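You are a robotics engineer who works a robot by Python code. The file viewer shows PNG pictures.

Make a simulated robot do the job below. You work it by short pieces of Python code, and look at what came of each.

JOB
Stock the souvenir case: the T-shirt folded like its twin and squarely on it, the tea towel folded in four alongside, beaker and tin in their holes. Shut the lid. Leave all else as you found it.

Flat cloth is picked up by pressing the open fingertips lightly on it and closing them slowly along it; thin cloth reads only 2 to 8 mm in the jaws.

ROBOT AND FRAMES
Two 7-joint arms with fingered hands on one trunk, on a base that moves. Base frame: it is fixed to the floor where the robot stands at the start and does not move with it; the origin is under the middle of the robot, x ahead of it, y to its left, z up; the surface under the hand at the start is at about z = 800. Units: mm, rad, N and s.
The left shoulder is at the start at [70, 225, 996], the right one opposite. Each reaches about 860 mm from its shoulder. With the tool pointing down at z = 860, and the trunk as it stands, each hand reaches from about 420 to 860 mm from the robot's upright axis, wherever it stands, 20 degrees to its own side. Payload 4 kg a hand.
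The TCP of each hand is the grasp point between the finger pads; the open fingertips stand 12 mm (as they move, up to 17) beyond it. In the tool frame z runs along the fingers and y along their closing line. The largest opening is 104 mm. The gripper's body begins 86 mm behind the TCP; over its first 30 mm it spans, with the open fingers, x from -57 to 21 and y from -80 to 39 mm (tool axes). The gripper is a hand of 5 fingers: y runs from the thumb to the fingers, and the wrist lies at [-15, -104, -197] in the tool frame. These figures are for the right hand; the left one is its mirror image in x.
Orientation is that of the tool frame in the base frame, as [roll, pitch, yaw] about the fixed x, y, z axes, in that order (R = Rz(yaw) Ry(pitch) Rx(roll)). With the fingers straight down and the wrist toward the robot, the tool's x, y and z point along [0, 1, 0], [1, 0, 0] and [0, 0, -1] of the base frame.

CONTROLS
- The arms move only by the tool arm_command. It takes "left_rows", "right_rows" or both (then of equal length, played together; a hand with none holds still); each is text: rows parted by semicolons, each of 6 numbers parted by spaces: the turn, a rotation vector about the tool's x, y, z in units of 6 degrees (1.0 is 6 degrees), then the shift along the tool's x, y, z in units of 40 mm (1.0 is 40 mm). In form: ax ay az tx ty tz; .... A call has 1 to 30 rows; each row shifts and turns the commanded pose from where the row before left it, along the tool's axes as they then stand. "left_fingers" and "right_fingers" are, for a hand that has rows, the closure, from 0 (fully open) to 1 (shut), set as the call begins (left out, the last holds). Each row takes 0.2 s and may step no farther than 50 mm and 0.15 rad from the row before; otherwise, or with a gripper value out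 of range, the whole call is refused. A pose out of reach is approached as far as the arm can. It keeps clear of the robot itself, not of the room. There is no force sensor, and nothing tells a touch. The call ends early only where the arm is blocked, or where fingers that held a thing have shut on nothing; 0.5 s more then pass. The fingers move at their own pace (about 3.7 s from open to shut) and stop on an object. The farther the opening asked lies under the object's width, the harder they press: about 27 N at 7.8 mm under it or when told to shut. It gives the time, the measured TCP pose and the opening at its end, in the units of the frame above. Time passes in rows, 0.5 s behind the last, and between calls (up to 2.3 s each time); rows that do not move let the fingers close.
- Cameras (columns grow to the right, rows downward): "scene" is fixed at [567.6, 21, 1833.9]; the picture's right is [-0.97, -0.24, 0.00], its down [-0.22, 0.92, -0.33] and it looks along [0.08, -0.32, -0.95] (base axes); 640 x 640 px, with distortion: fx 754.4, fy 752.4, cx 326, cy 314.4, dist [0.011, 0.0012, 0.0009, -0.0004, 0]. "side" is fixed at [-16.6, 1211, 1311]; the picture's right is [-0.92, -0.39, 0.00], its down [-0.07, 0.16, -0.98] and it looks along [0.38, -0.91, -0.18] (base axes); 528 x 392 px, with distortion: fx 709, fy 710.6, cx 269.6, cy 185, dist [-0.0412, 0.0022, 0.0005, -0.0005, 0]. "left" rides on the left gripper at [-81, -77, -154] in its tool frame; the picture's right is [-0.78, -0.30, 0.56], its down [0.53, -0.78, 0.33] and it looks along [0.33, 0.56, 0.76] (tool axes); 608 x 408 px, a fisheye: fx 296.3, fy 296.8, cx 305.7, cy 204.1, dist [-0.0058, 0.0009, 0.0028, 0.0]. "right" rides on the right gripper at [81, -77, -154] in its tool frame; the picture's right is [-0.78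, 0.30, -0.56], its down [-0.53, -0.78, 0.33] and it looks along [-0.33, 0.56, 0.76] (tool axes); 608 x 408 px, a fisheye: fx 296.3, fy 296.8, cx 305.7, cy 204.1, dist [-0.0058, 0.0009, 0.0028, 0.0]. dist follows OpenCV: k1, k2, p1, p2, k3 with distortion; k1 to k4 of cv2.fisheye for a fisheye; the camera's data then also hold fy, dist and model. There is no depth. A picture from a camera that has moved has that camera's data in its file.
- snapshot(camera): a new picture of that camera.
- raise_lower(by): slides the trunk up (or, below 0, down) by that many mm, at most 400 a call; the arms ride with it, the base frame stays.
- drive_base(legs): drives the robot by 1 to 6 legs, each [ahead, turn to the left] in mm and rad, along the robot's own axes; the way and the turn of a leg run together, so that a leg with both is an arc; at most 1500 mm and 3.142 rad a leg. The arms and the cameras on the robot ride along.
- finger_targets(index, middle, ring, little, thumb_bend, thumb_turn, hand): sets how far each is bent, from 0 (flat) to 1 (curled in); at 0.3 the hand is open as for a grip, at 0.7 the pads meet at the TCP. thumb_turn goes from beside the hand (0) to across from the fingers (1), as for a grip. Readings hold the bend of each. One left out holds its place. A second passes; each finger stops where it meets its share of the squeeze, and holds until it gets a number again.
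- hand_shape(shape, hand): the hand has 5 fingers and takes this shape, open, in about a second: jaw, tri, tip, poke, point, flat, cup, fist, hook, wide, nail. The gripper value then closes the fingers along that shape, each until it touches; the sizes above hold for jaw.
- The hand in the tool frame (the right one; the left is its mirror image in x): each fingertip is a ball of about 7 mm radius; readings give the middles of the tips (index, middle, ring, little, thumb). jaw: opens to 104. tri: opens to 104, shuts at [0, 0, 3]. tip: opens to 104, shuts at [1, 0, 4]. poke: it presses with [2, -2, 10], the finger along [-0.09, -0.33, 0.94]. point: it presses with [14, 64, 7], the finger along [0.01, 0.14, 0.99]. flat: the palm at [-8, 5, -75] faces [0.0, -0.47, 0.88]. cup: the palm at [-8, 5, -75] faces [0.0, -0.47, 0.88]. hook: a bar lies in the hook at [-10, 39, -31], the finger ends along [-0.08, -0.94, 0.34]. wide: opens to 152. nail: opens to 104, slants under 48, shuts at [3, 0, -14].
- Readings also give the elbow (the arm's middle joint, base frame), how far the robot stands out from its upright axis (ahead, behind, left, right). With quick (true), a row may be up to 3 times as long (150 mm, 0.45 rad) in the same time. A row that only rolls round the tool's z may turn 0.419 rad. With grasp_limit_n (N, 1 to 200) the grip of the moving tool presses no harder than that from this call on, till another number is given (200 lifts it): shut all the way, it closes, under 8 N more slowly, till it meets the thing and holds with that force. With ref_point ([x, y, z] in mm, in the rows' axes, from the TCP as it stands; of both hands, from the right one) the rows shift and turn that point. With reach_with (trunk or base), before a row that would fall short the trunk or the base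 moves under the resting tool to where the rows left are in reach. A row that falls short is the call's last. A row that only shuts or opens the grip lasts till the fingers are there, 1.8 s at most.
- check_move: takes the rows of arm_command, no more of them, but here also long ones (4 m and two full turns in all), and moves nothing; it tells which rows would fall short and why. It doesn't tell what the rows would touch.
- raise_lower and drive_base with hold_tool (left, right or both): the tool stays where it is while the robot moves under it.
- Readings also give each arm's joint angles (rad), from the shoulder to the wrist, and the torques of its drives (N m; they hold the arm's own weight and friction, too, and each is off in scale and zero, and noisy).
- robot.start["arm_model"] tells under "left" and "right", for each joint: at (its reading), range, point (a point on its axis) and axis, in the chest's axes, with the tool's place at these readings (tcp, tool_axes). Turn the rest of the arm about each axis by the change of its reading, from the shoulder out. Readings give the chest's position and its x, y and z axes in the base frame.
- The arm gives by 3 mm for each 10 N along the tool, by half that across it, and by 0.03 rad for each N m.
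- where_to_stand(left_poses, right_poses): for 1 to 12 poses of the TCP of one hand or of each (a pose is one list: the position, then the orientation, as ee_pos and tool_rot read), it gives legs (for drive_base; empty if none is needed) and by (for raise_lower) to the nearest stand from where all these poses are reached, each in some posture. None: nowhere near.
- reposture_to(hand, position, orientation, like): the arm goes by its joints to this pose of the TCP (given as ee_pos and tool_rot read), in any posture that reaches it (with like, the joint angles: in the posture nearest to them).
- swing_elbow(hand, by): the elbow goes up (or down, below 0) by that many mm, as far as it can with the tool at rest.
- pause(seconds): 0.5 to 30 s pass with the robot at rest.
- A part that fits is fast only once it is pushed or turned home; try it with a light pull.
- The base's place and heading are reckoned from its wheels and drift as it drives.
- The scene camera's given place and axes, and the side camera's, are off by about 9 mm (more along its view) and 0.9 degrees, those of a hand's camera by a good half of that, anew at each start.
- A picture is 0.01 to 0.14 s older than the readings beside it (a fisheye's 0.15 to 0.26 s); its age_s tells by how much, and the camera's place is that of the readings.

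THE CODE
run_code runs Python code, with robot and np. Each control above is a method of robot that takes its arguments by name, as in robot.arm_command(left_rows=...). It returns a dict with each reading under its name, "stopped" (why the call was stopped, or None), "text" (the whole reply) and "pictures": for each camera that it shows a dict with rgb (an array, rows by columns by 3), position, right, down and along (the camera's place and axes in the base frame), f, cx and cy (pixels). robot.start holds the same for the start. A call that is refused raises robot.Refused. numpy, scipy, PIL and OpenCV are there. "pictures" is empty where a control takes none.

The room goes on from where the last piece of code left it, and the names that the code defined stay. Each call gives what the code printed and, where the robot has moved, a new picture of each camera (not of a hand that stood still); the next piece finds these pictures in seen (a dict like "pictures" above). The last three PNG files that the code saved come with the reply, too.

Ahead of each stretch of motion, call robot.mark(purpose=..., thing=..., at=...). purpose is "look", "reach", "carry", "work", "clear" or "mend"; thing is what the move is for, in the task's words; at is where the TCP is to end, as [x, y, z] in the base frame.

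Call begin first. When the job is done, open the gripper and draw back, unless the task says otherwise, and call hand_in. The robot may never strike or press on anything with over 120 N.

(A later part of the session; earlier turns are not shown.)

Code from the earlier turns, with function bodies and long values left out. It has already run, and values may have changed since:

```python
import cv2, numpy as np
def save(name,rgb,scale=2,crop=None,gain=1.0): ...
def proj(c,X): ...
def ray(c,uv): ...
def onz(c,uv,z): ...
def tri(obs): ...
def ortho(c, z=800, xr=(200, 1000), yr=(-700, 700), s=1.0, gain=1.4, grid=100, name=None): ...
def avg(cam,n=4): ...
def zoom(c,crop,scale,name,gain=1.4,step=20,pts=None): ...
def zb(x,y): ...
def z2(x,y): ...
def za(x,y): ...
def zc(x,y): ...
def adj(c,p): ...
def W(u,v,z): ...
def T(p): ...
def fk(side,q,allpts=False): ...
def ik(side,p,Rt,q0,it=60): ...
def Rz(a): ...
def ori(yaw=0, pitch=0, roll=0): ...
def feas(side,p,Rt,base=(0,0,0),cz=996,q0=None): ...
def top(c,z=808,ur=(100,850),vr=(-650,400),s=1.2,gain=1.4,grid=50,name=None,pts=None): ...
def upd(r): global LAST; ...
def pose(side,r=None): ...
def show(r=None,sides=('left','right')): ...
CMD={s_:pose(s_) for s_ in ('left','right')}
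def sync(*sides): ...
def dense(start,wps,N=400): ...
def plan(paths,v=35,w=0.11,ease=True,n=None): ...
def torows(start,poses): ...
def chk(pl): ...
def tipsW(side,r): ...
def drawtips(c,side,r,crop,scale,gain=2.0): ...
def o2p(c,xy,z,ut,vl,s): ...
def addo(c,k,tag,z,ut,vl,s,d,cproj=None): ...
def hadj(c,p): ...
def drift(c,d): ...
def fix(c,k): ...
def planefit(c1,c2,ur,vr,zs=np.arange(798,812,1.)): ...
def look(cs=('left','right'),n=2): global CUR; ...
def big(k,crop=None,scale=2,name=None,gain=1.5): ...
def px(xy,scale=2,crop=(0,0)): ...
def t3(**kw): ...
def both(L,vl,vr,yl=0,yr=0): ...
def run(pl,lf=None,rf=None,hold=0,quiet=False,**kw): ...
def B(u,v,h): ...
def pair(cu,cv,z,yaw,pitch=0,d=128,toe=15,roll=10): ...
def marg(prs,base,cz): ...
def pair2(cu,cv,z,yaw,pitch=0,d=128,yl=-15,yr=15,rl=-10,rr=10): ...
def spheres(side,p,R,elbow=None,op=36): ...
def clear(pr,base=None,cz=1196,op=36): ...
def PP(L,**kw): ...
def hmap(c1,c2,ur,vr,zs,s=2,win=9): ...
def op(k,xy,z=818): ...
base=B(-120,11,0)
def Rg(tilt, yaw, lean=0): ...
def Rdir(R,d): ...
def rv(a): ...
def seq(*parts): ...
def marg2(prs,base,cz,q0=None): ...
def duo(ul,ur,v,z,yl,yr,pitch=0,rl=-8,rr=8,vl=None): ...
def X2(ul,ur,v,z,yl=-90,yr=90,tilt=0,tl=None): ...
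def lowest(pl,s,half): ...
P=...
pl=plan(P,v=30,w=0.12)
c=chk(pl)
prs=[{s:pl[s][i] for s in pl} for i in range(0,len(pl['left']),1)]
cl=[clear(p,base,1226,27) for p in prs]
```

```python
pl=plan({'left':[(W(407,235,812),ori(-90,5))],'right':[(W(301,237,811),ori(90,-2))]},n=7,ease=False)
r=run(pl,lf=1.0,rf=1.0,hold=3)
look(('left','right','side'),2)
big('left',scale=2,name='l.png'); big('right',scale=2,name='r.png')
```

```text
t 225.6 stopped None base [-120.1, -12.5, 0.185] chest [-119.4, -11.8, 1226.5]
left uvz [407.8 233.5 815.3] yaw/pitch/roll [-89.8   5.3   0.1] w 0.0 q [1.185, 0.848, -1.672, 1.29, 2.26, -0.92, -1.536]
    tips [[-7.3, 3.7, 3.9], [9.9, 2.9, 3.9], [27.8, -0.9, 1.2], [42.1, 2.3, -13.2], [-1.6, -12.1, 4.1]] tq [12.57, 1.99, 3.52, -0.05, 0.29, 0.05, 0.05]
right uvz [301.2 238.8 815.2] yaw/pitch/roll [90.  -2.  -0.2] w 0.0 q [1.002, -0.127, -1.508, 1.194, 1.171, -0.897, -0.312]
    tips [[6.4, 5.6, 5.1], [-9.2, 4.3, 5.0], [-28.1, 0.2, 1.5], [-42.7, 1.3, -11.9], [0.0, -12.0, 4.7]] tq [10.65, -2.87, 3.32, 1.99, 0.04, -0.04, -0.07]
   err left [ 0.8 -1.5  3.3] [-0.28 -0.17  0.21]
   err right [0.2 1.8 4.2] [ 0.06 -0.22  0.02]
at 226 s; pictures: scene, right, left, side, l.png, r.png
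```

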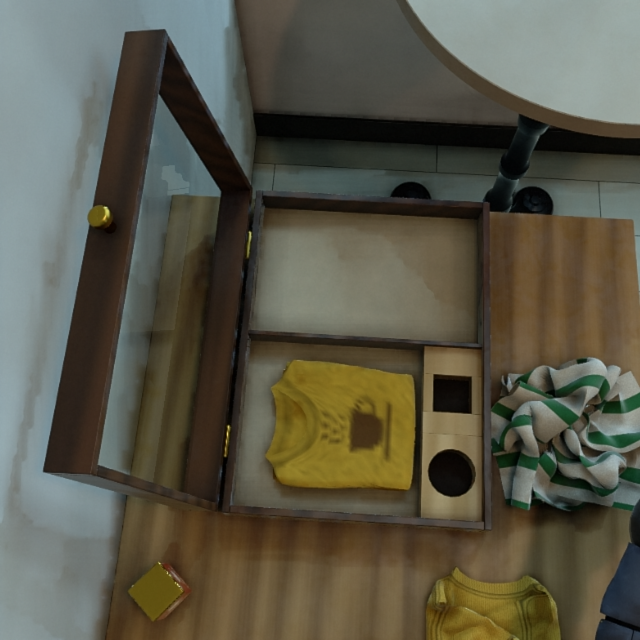

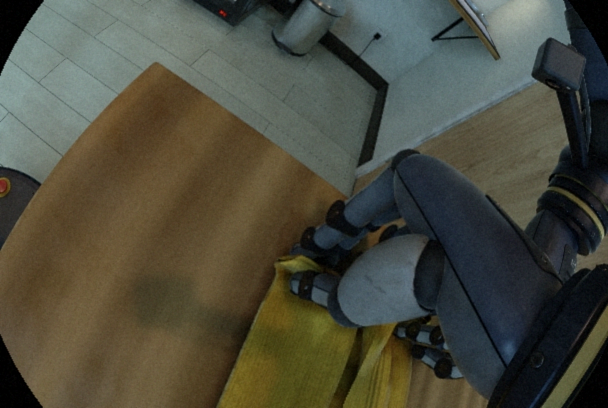

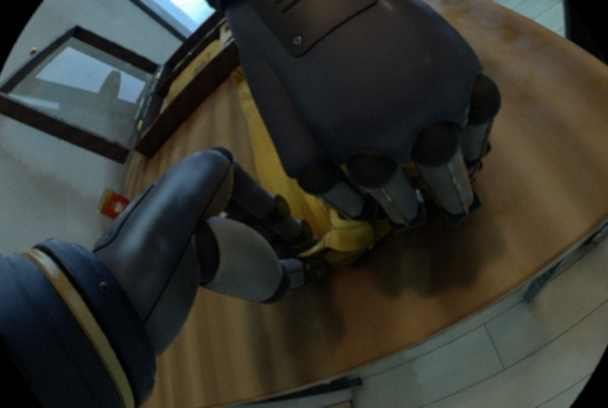

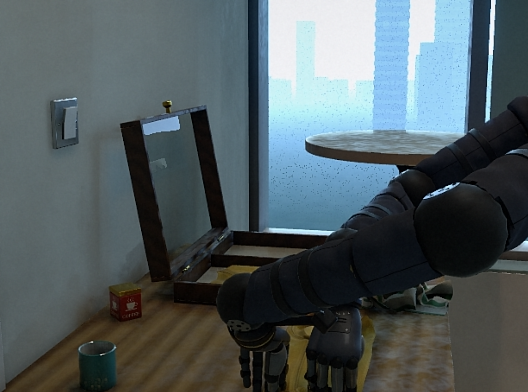

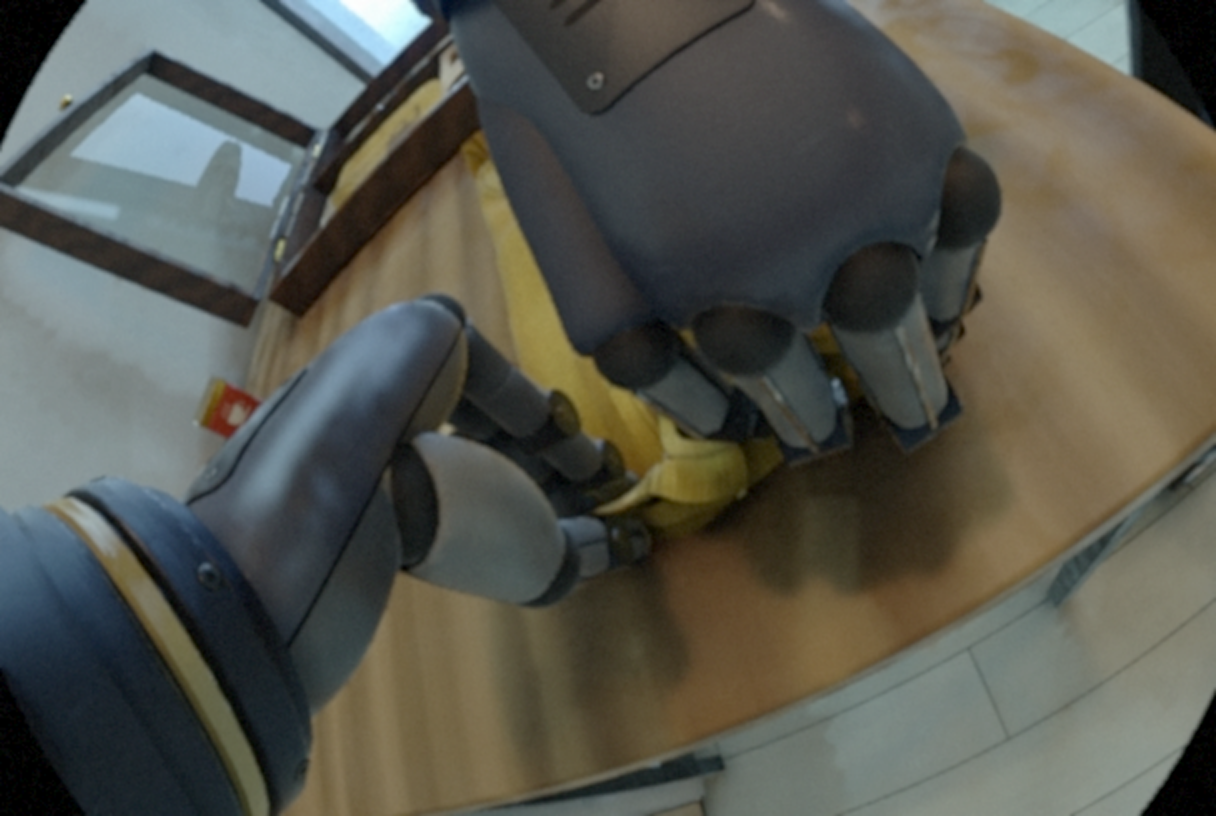

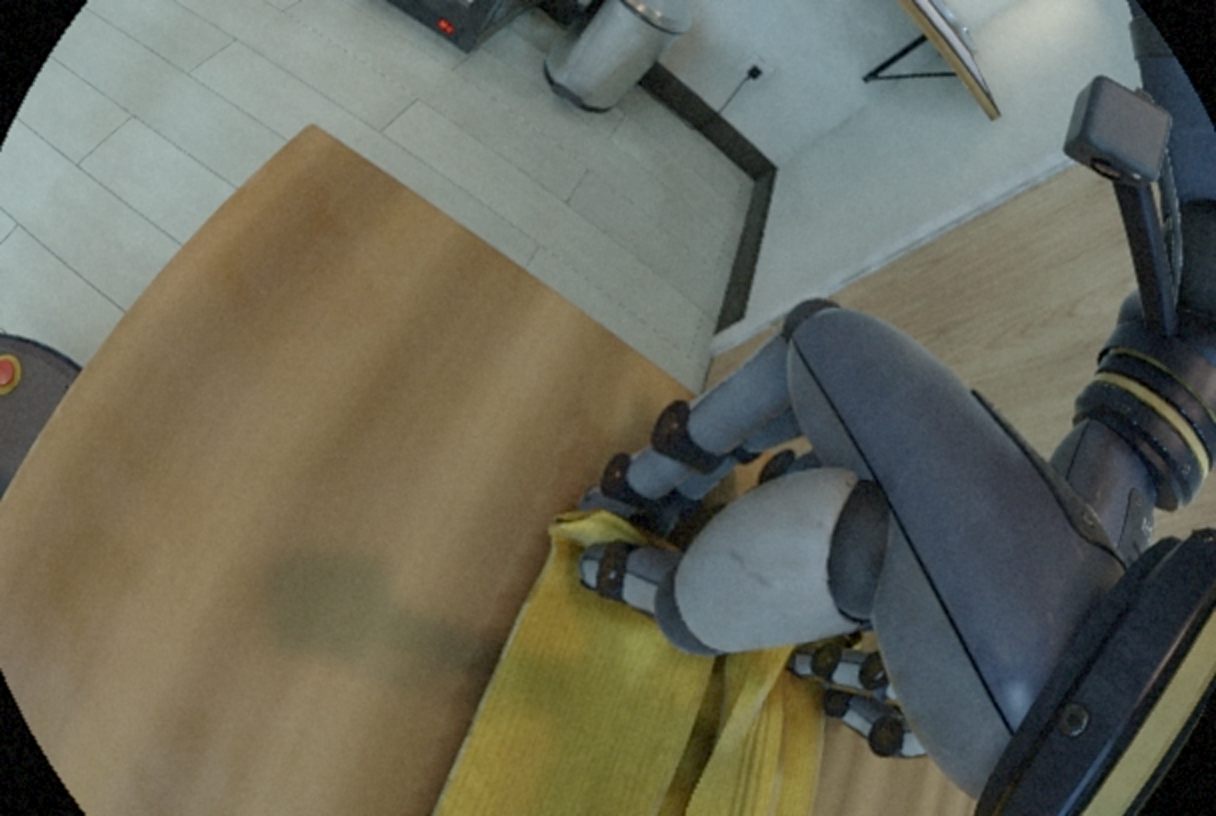

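```python
def XP(L,ul=408,ur=300):
    prs=[X2(ul,ur,v,z,tilt=t,tl=tl) for v,z,t,tl in L]
    return {s:[p[s] for p in prs] for s in ('left','right')}
P=XP([(226,846,0,-3),(180,905,4,0),(90,942,10,5),(0,915,18,11),(-44,868,23,14),(-50,842,25,15)])
pl=plan(P,v=24,w=0.1)
c=chk(pl); print(len(pl['left']),c[:30])
prs=[{s:pl[s][i] for s in pl} for i in range(0,len(pl['left']),2)]+[{s:pl[s][-1] for s in pl}]
cl=[clear(p,base,1226,8)[0] for p in prs]; print(cl, marg(prs,base,1226).round(2))
if c.startswith('every row') and min(cl)>15:
    robot.mark(purpose='work',thing='T-shirt: fold in half',at=list(map(float,W(354,-50,842))))
    r=run(pl)
    look(('left','right','side','scene'),3)
    big('left',scale=2,name='l.png'); big('right',scale=2,name='r.png'); big('side',scale=2,name='s.png')
```

```text
20 every row is in reach
left fin
[28, 30, 30, 29, 29, 29, 29, 28, 28, 28, 28] [0.83 0.3  0.91 0.37 0.86 0.48 0.83 0.6  0.81 0.73 0.81 0.64 0.81 0.59
 0.73 0.6  0.61 0.65 0.54 0.74 0.53 0.77]
t 230.0 stopped None base [-120.1, -12.5, 0.185] chest [-118.0, -11.3, 1225.7]
left uvz [409.1 -51.6 842.7] yaw/pitch/roll [-89.5 -14.6   0.3] w 0.0 q [1.468, 0.089, -1.969, 1.194, 1.848, -0.81, -0.576]
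    tips [[-7.3, 4.2, 5.0], [9.9, 2.9, 3.9], [27.8, -0.9, 1.2], [43.1, 2.5, -12.0], [-1.3, -10.9, 3.7]] tq [19.36, 0.03, 5.06, -0.85, -0.09, 0.57, 0.16]
right uvz [300.3 -50.2 842. ] yaw/pitch/roll [89.8 24.9  0.3] w 0.0 q [0.62, 0.812, -1.091, 1.751, 1.943, -0.775, -1.262]
    tips [[6.4, 5.6, 5.1], [-9.6, 5.4, 5.2], [-28.1, 0.2, 1.5], [-42.7, 1.3, -11.9], [0.8, -10.4, 2.9]] tq [10.36, 3.79, 6.01, 4.26, 0.77, 0.14, -0.01]
   err left [ 1.1 -1.6  0.7] [-0.35 -0.36  0.44]
   err right [ 0.3 -0.2  0. ] [-0.15  0.26 -0.1 ]
at 230 s; pictures: scene, right, left, side, l.png, r.png, s.png
```

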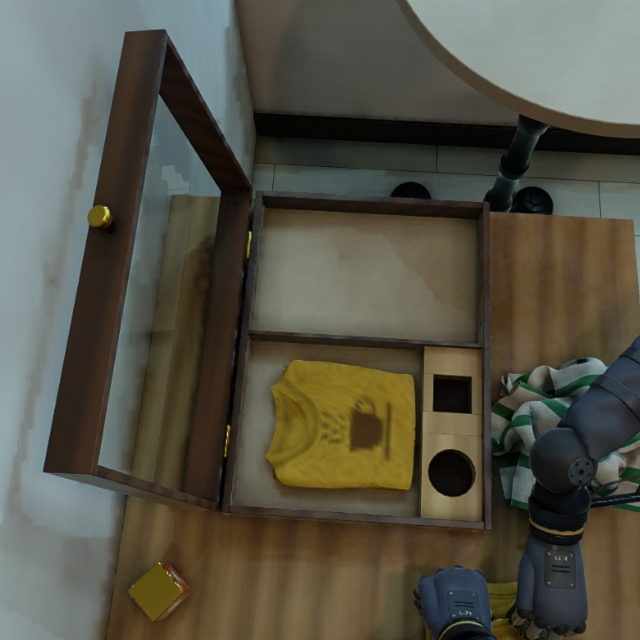

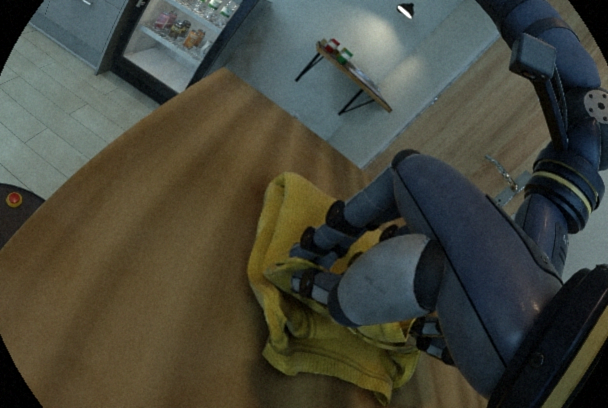

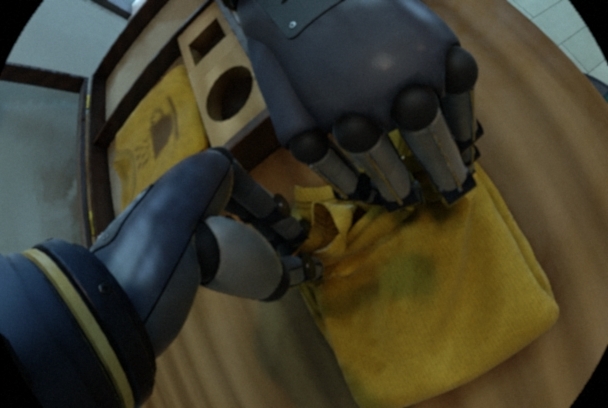

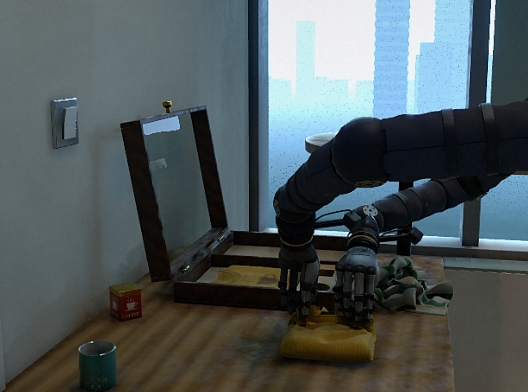

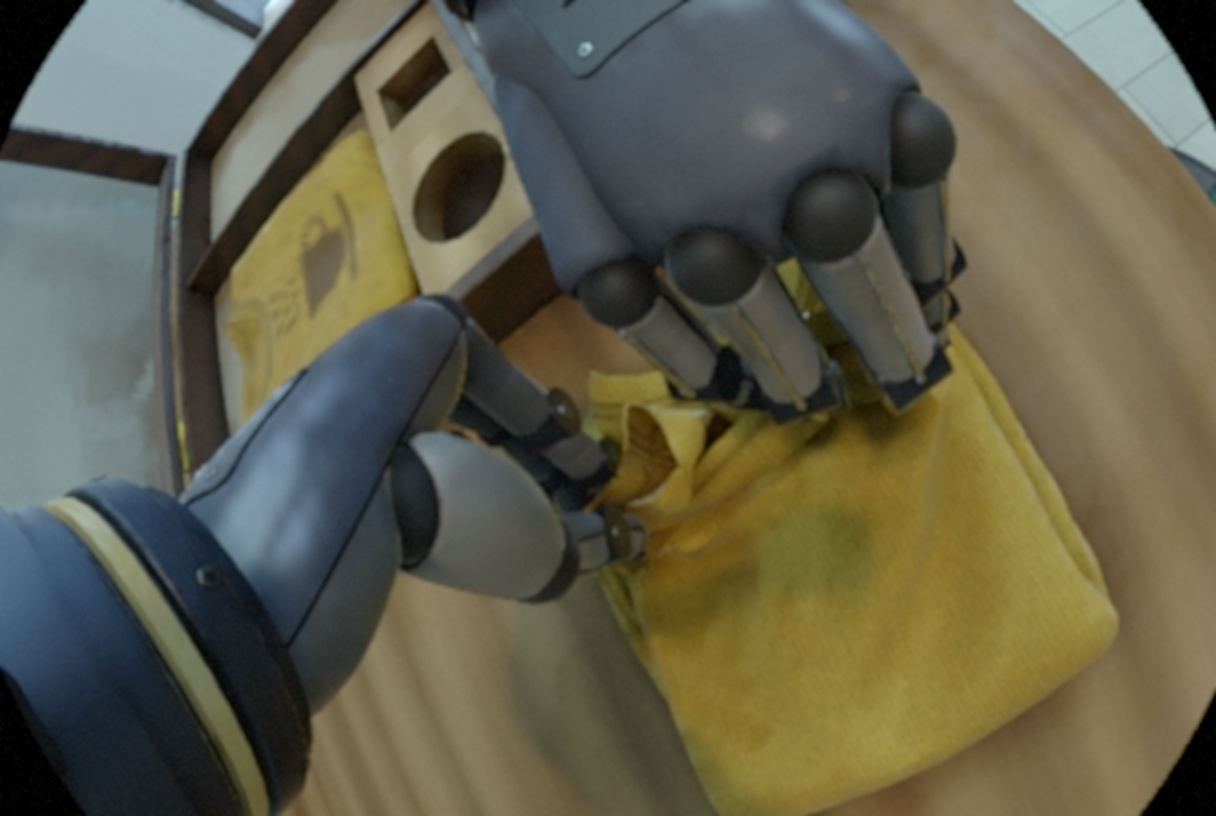

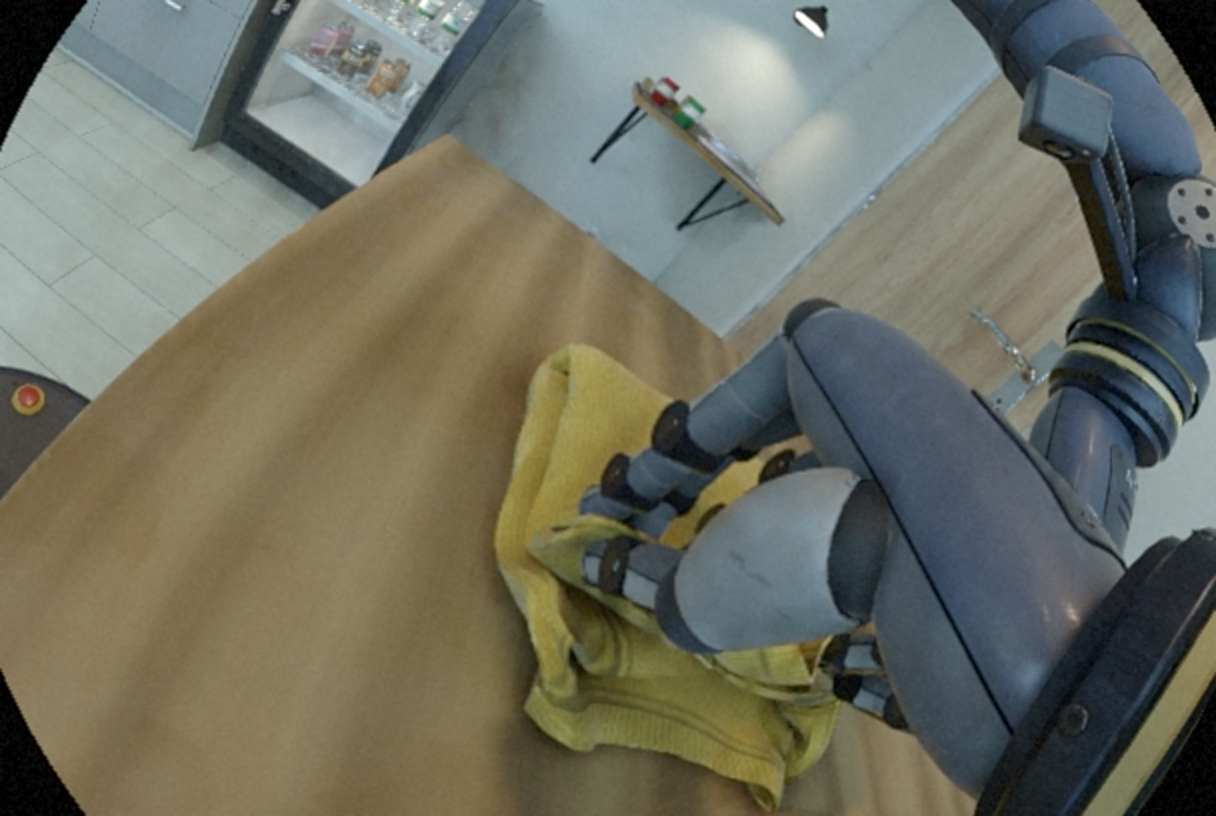

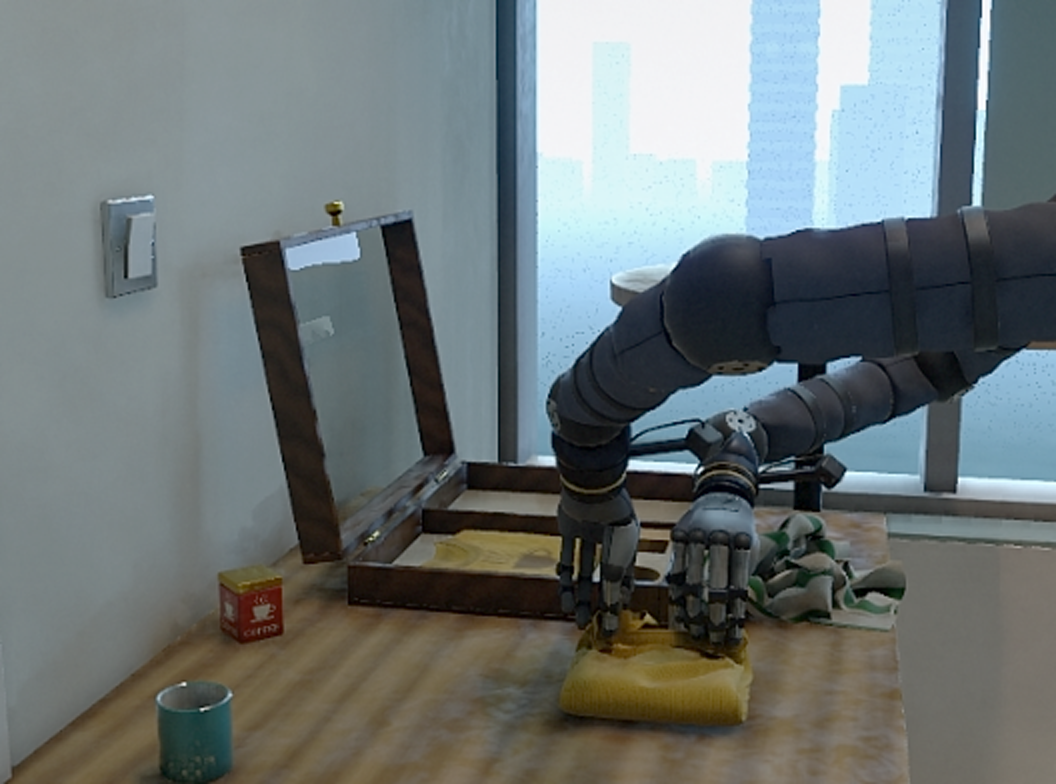

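```python
a=top(CUR['left'],816,(240,480),(-140,140),3,grid=20,name='l.png')
a=top(CUR['right'],812,(240,480),(-140,140),3,grid=20,name='r.png')
print(t3(left=px((1112,618)),side=px((746,700)),right=px((560,355))))
```

```text
(array([277.,  62., 824.]), [4.1, 4.4, 2.9])
at 230 s; pictures: l.png, r.png
```

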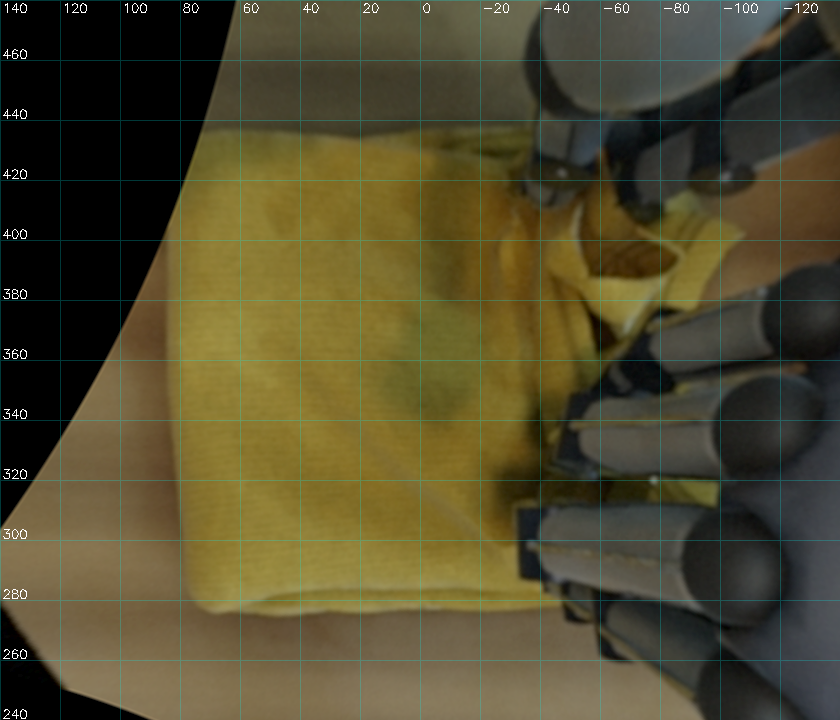

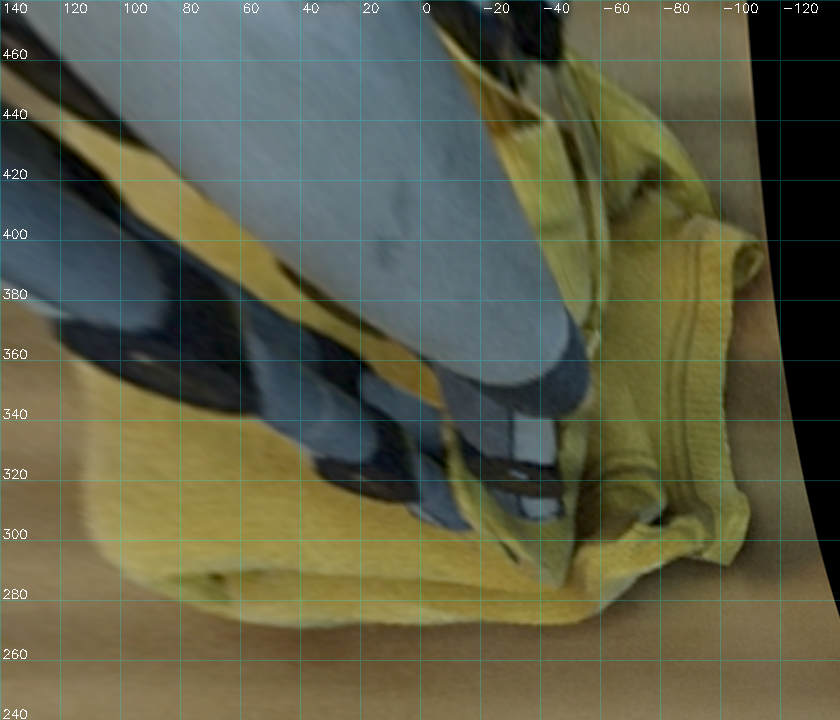

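```python
pl=seq((XP([(-52,845,20,12)]),dict(n=3,ease=False)),
       (XP([(-72,842,6,1),(-98,838,-8,-9),(-102,858,-6,-7)]),dict(v=22,w=0.125)))
keep=dict(CMD); CMD.update({s:pl[s][-1] for s in pl})
p2=plan({'left':[(W(408,-75,900),ori(-86,3)),(W(395,20,935),ori(-55,0))],'right':[(W(298,-108,900),ori(90,-3)),(W(305,-140,940),ori(85,0))]},v=32,w=0.125)
CMD.update(keep); pl={s:pl[s]+p2[s] for s in pl}
c=chk(pl); print(len(pl['left']),c[:30])
prs=[{s:pl[s][i] for s in pl} for i in range(0,len(pl['left']),2)]+[{s:pl[s][-1] for s in pl}]
cl=[clear(p,base,1226,22)[0] for p in prs]; print(cl, marg(prs,base,1226).round(2))
print(lowest(pl,'left',21),lowest(pl,'right',21))
if c.startswith('every row') and min(cl)>12:
    robot.mark(purpose='clear',thing='T-shirt hem',at=list(map(float,W(395,20,935))))
    r=run(pl,lf=0.7,rf=0.7)
    look(('left','right','side','scene'),3)
    a=top(CUR['left'],816,(240,480),(-140,140),3,grid=20,name='l.png')
    a=top(CUR['right'],816,(240,480),(-140,140),3,grid=20,name='r.png')
    zoom(CUR['side'],(250,280,410,380),6,'s.png',gain=1.6)
```

```text
18 every row is in reach
left fin
[28, 28, 29, 29, 29, 30, 33, 45, 77, 87] [0.54 0.75 0.56 0.73 0.58 0.68 0.59 0.64 0.57 0.61 0.59 0.57 0.69 0.52
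 0.82 0.49 0.73 0.48 0.7  0.49]
[827, 828, 830, 830, 830, 831, 828, 825, 835, 845, 858, 880, 895, 906, 916, 921, 924, 924] [825, 826, 828, 828, 829, 830, 829, 825, 834, 845, 857, 879, 895, 908, 918, 925, 929, 929]
t 234.1 stopped None base [-120.1, -12.5, 0.185] chest [-118.1, -11.5, 1225.8]
left uvz [395.7  18.5 935.5] yaw/pitch/roll [-55.1   0.2  -0.1] w 32.0 q [1.813, 0.45, -2.178, 1.819, 1.248, -0.45, 0.646]
    tips [[-6.0, 22.2, 3.7], [10.8, 22.9, 3.3], [27.5, 23.0, 0.4], [43.4, 25.5, -12.7], [0.3, -23.4, 3.2]] tq [16.87, -0.09, 5.95, -1.64, -0.1, 0.51, 0.07]
right uvz [ 305.8 -140.3  940.5] yaw/pitch/roll [85.1 -0.2  0.2] w 31.0 q [1.019, 1.018, -1.19, 2.028, 1.637, -1.063, -0.623]
    tips [[5.5, 22.5, 4.2], [-11.4, 22.8, 3.9], [-27.2, 22.9, -0.5], [-42.1, 25.4, -12.8], [-0.2, -24.1, 3.1]] tq [11.22, 2.97, 6.81, 1.93, 0.32, 0.56, -0.03]
   err left [ 0.7 -1.5  0.5] [-0.23 -0.07 -0.12]
   err right [ 0.8 -0.3  0.5] [-0.22  0.15  0.09]
at 234 s; pictures: scene, right, left, side, l.png, r.png, s.png
```

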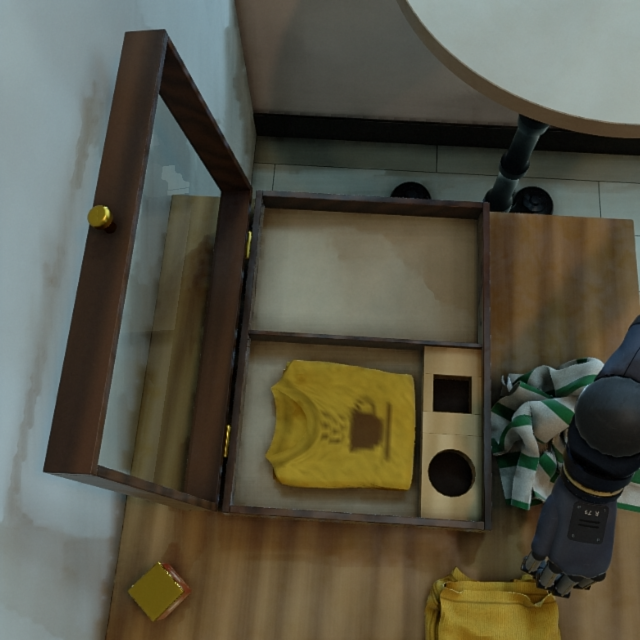

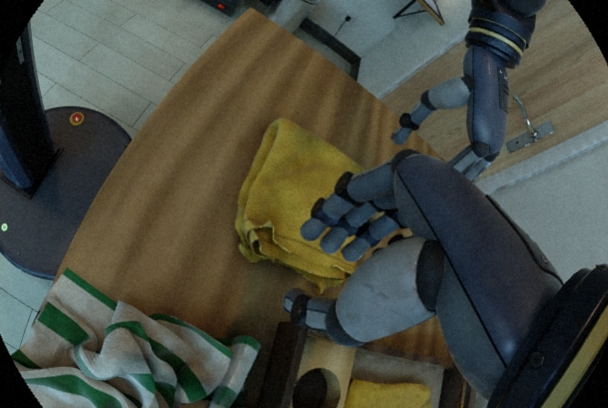

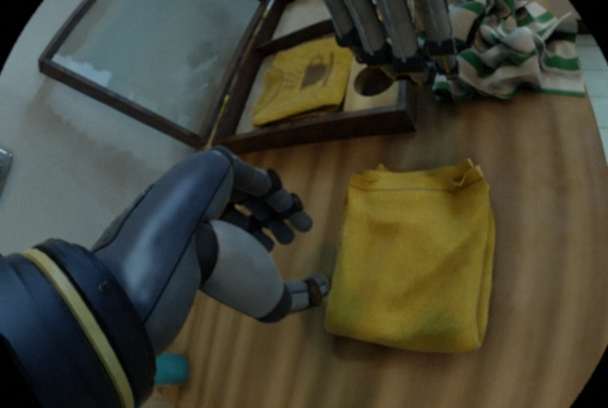

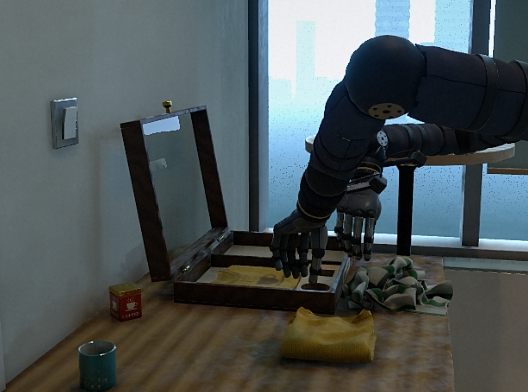

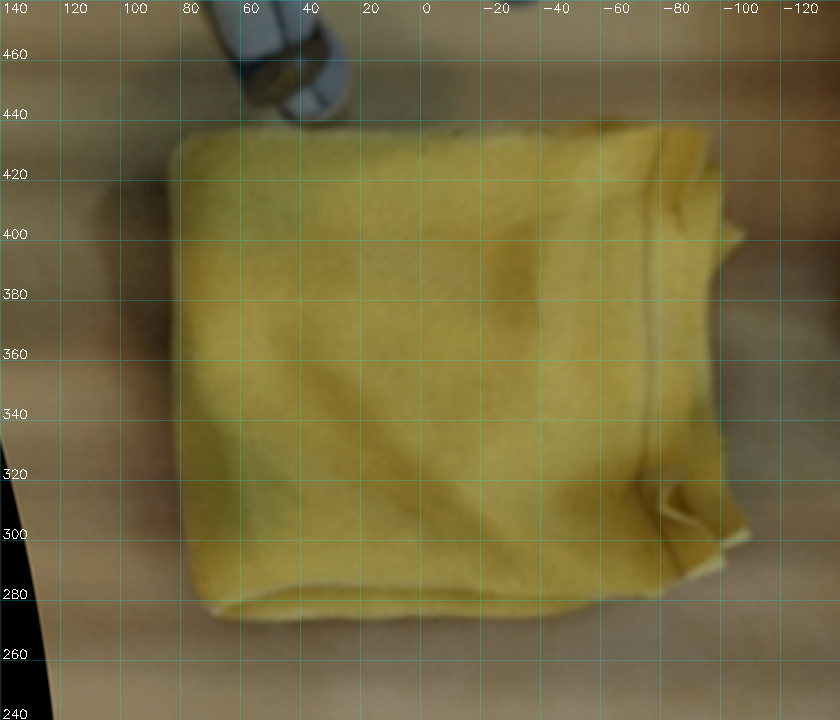

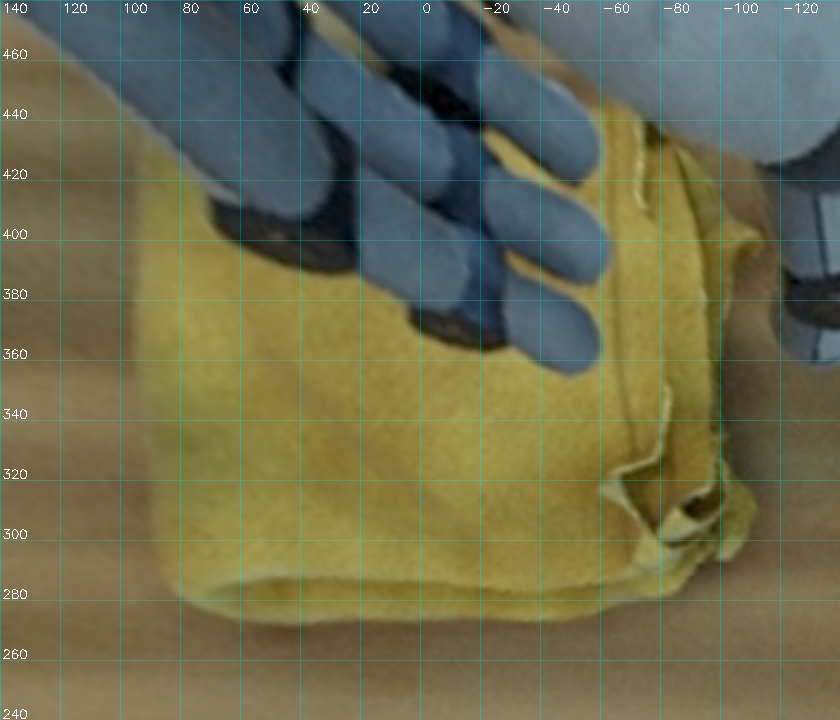

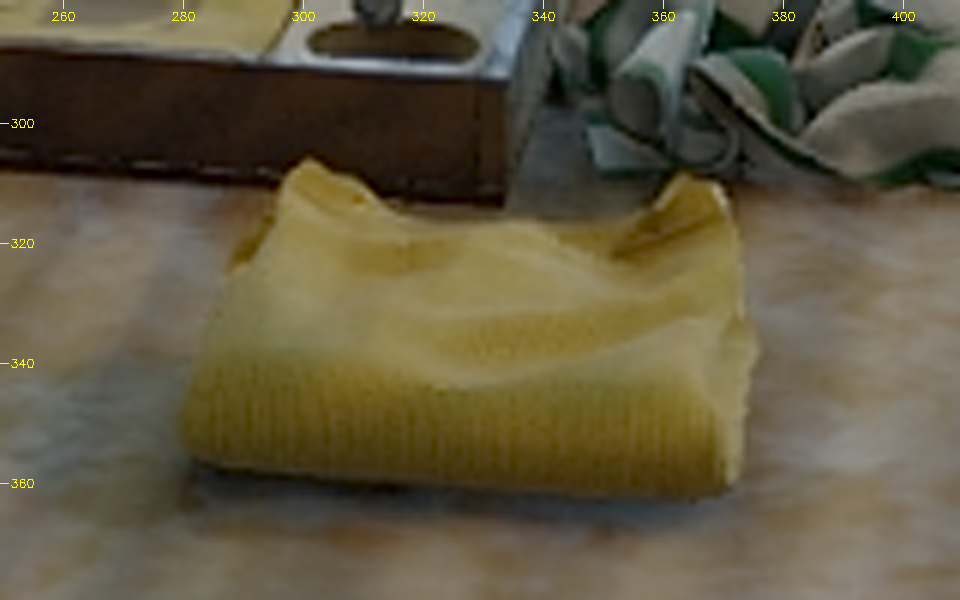

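```python
a=top(CUR['scene'],815,(240,480),(-140,0),4,grid=20,name='c.png')
def dirv(y): return np.array([np.cos(np.radians(y)),np.sin(np.radians(y))])
YL,YR=48,126
fl=np.array([310,-50.]); fr=np.array([407,-52.])
tl=fl-28*dirv(YL); tr=fr-28*dirv(YR)
P={'left':[(W(345,0,925),ori(-15,0)),(W(300,-55,885),ori(30,4)),(W(*tl,845),ori(YL,7)),(W(*tl,815),ori(YL,7))],
   'right':[(W(385,-135,935),ori(100,0)),(W(425,-95,890),ori(118,4)),(W(*tr,845),ori(YR,7)),(W(*tr,815),ori(YR,7))]}
pl=plan(P,v=30,w=0.13)
c=chk(pl); print(len(pl['left']),c[:700])
prs=[{s:pl[s][i] for s in pl} for i in range(0,len(pl['left']),2)]+[{s:pl[s][-1] for s in pl}]
cl=[clear(p,base,1226,28) for p in prs]; print(cl, marg(prs,base,1226).round(2))
cl_=fl-4*dirv(YL); cr_=fr-4*dirv(YR)
print(tl,tr,cl_,cr_,clear({'left':(W(*cl_,815),ori(YL,7)),'right':(W(*cr_,815),ori(YR,7))},base,1226,6))
```

```text
18 every row is in reach
left fingertips at the last pose, as now bent (base frame): [[318.0, -1.0, 814.0], [303.0, 7.0, 815.0], [290.0, 16.0, 818.0], [276.0, 25.0, 830.0], [289.0, -38.0, 810.0]]
right fingertips at the last pose, as now bent (base frame): [[409.0, 15.0, 814.0], [421.0, 27.0, 814.0], [432.0, 38.0, 818.0], [442.0, 50.0, 831.0], [447.0, -13.0, 809.0]]
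[(80, 10, 11), (65, 10, 11), (59, 10, 11), (54, 10, 10), (43, 10, 10), (39, 10, 10), (43, 10, 10), (44, 0, 22), (35, 0, 22), (36, 0, 22)] [0.67 0.52 0.57 0.67 0.5  0.78 0.48 0.72 0.42 0.67 0.34 0.62 0.26 0.58
 0.16 0.53 0.1  0.51 0.1  0.51]
[291.26434302 -70.80805511] [423.45798706 -74.65247584] [307.32347757 -52.9725793 ] [409.35114101 -55.23606798] (30, 0, 22)
at 234 s; pictures: scene, side, c.png
```

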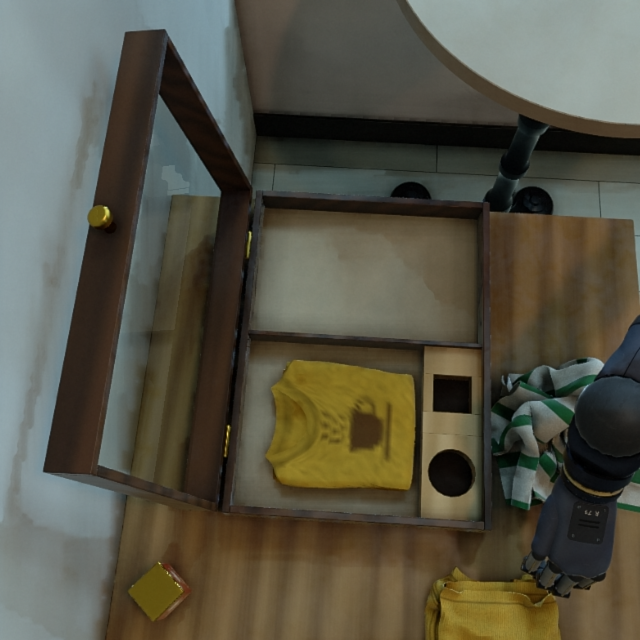

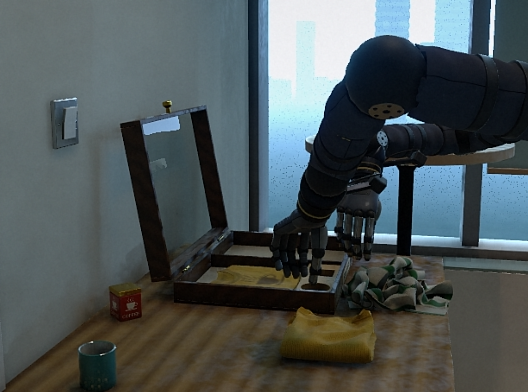

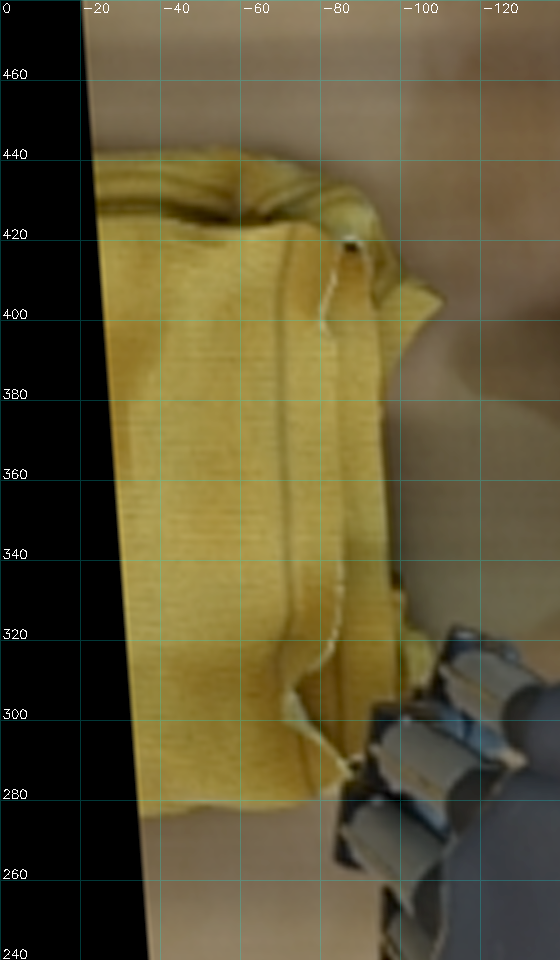

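```python
fr=np.array([404,-52.]); tr=fr-28*dirv(YR)
P={'left':[(W(345,0,925),ori(-15,0)),(W(300,-55,885),ori(30,4)),(W(*tl,845),ori(YL,7)),(W(*tl,812),ori(YL,7))],
   'right':[(W(385,-135,935),ori(100,0)),(W(423,-95,890),ori(118,4)),(W(*tr,845),ori(YR,7)),(W(*tr,812),ori(YR,7))]}
pl=plan(P,v=28,w=0.13)
c=chk(pl); print(len(pl['left']),c[:30])
if c.startswith('every row'):
    robot.mark(purpose='reach',thing='folded T-shirt, shoulder corners',at=list(map(float,W(*tl,812))))
    r=run(pl,lf=0.6,rf=0.6)
    look(('left','right','side','scene'),2)
    big('left',scale=2,name='l.png'); big('right',scale=2,name='r.png'); big('side',scale=2,name='s.png')
```

```text
18 every row is in reach
left fin
t 238.2 stopped None base [-120.1, -12.5, 0.183] chest [-120.0, -11.6, 1225.2]
left uvz [291.5 -72.8 815.9] yaw/pitch/roll [48.   7.1 -0.3] w 40.5 q [1.1, -0.229, -1.859, 1.405, 0.721, -1.997, 2.546]
    tips [[-6.2, 28.4, 3.4], [11.0, 27.5, 2.8], [26.1, 29.1, -0.2], [42.3, 30.3, -11.3], [0.1, -27.2, 2.6]] tq [11.04, -2.79, 2.91, 0.77, 0.12, -0.04, 0.04]
right uvz [419.9 -74.6 816.2] yaw/pitch/roll [1.259e+02 7.000e+00 1.000e-01] w 40.0 q [1.063, 0.3, -1.253, 0.817, 1.873, -1.508, -1.82]
    tips [[6.1, 28.3, 3.8], [-10.7, 26.9, 3.6], [-26.8, 27.3, -0.1], [-42.7, 29.4, -13.0], [0.0, -28.8, 2.9]] tq [13.49, 0.67, 3.27, 2.03, 0.02, 0.25, -0.11]
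   err left [ 0.2 -2.   3.9] [-0.08 -0.29 -0.05]
   err right [-0.5  0.1  4.2] [-0.07  0.1  -0.11]
at 238 s; pictures: scene, right, left, side, l.png, r.png, s.png
```

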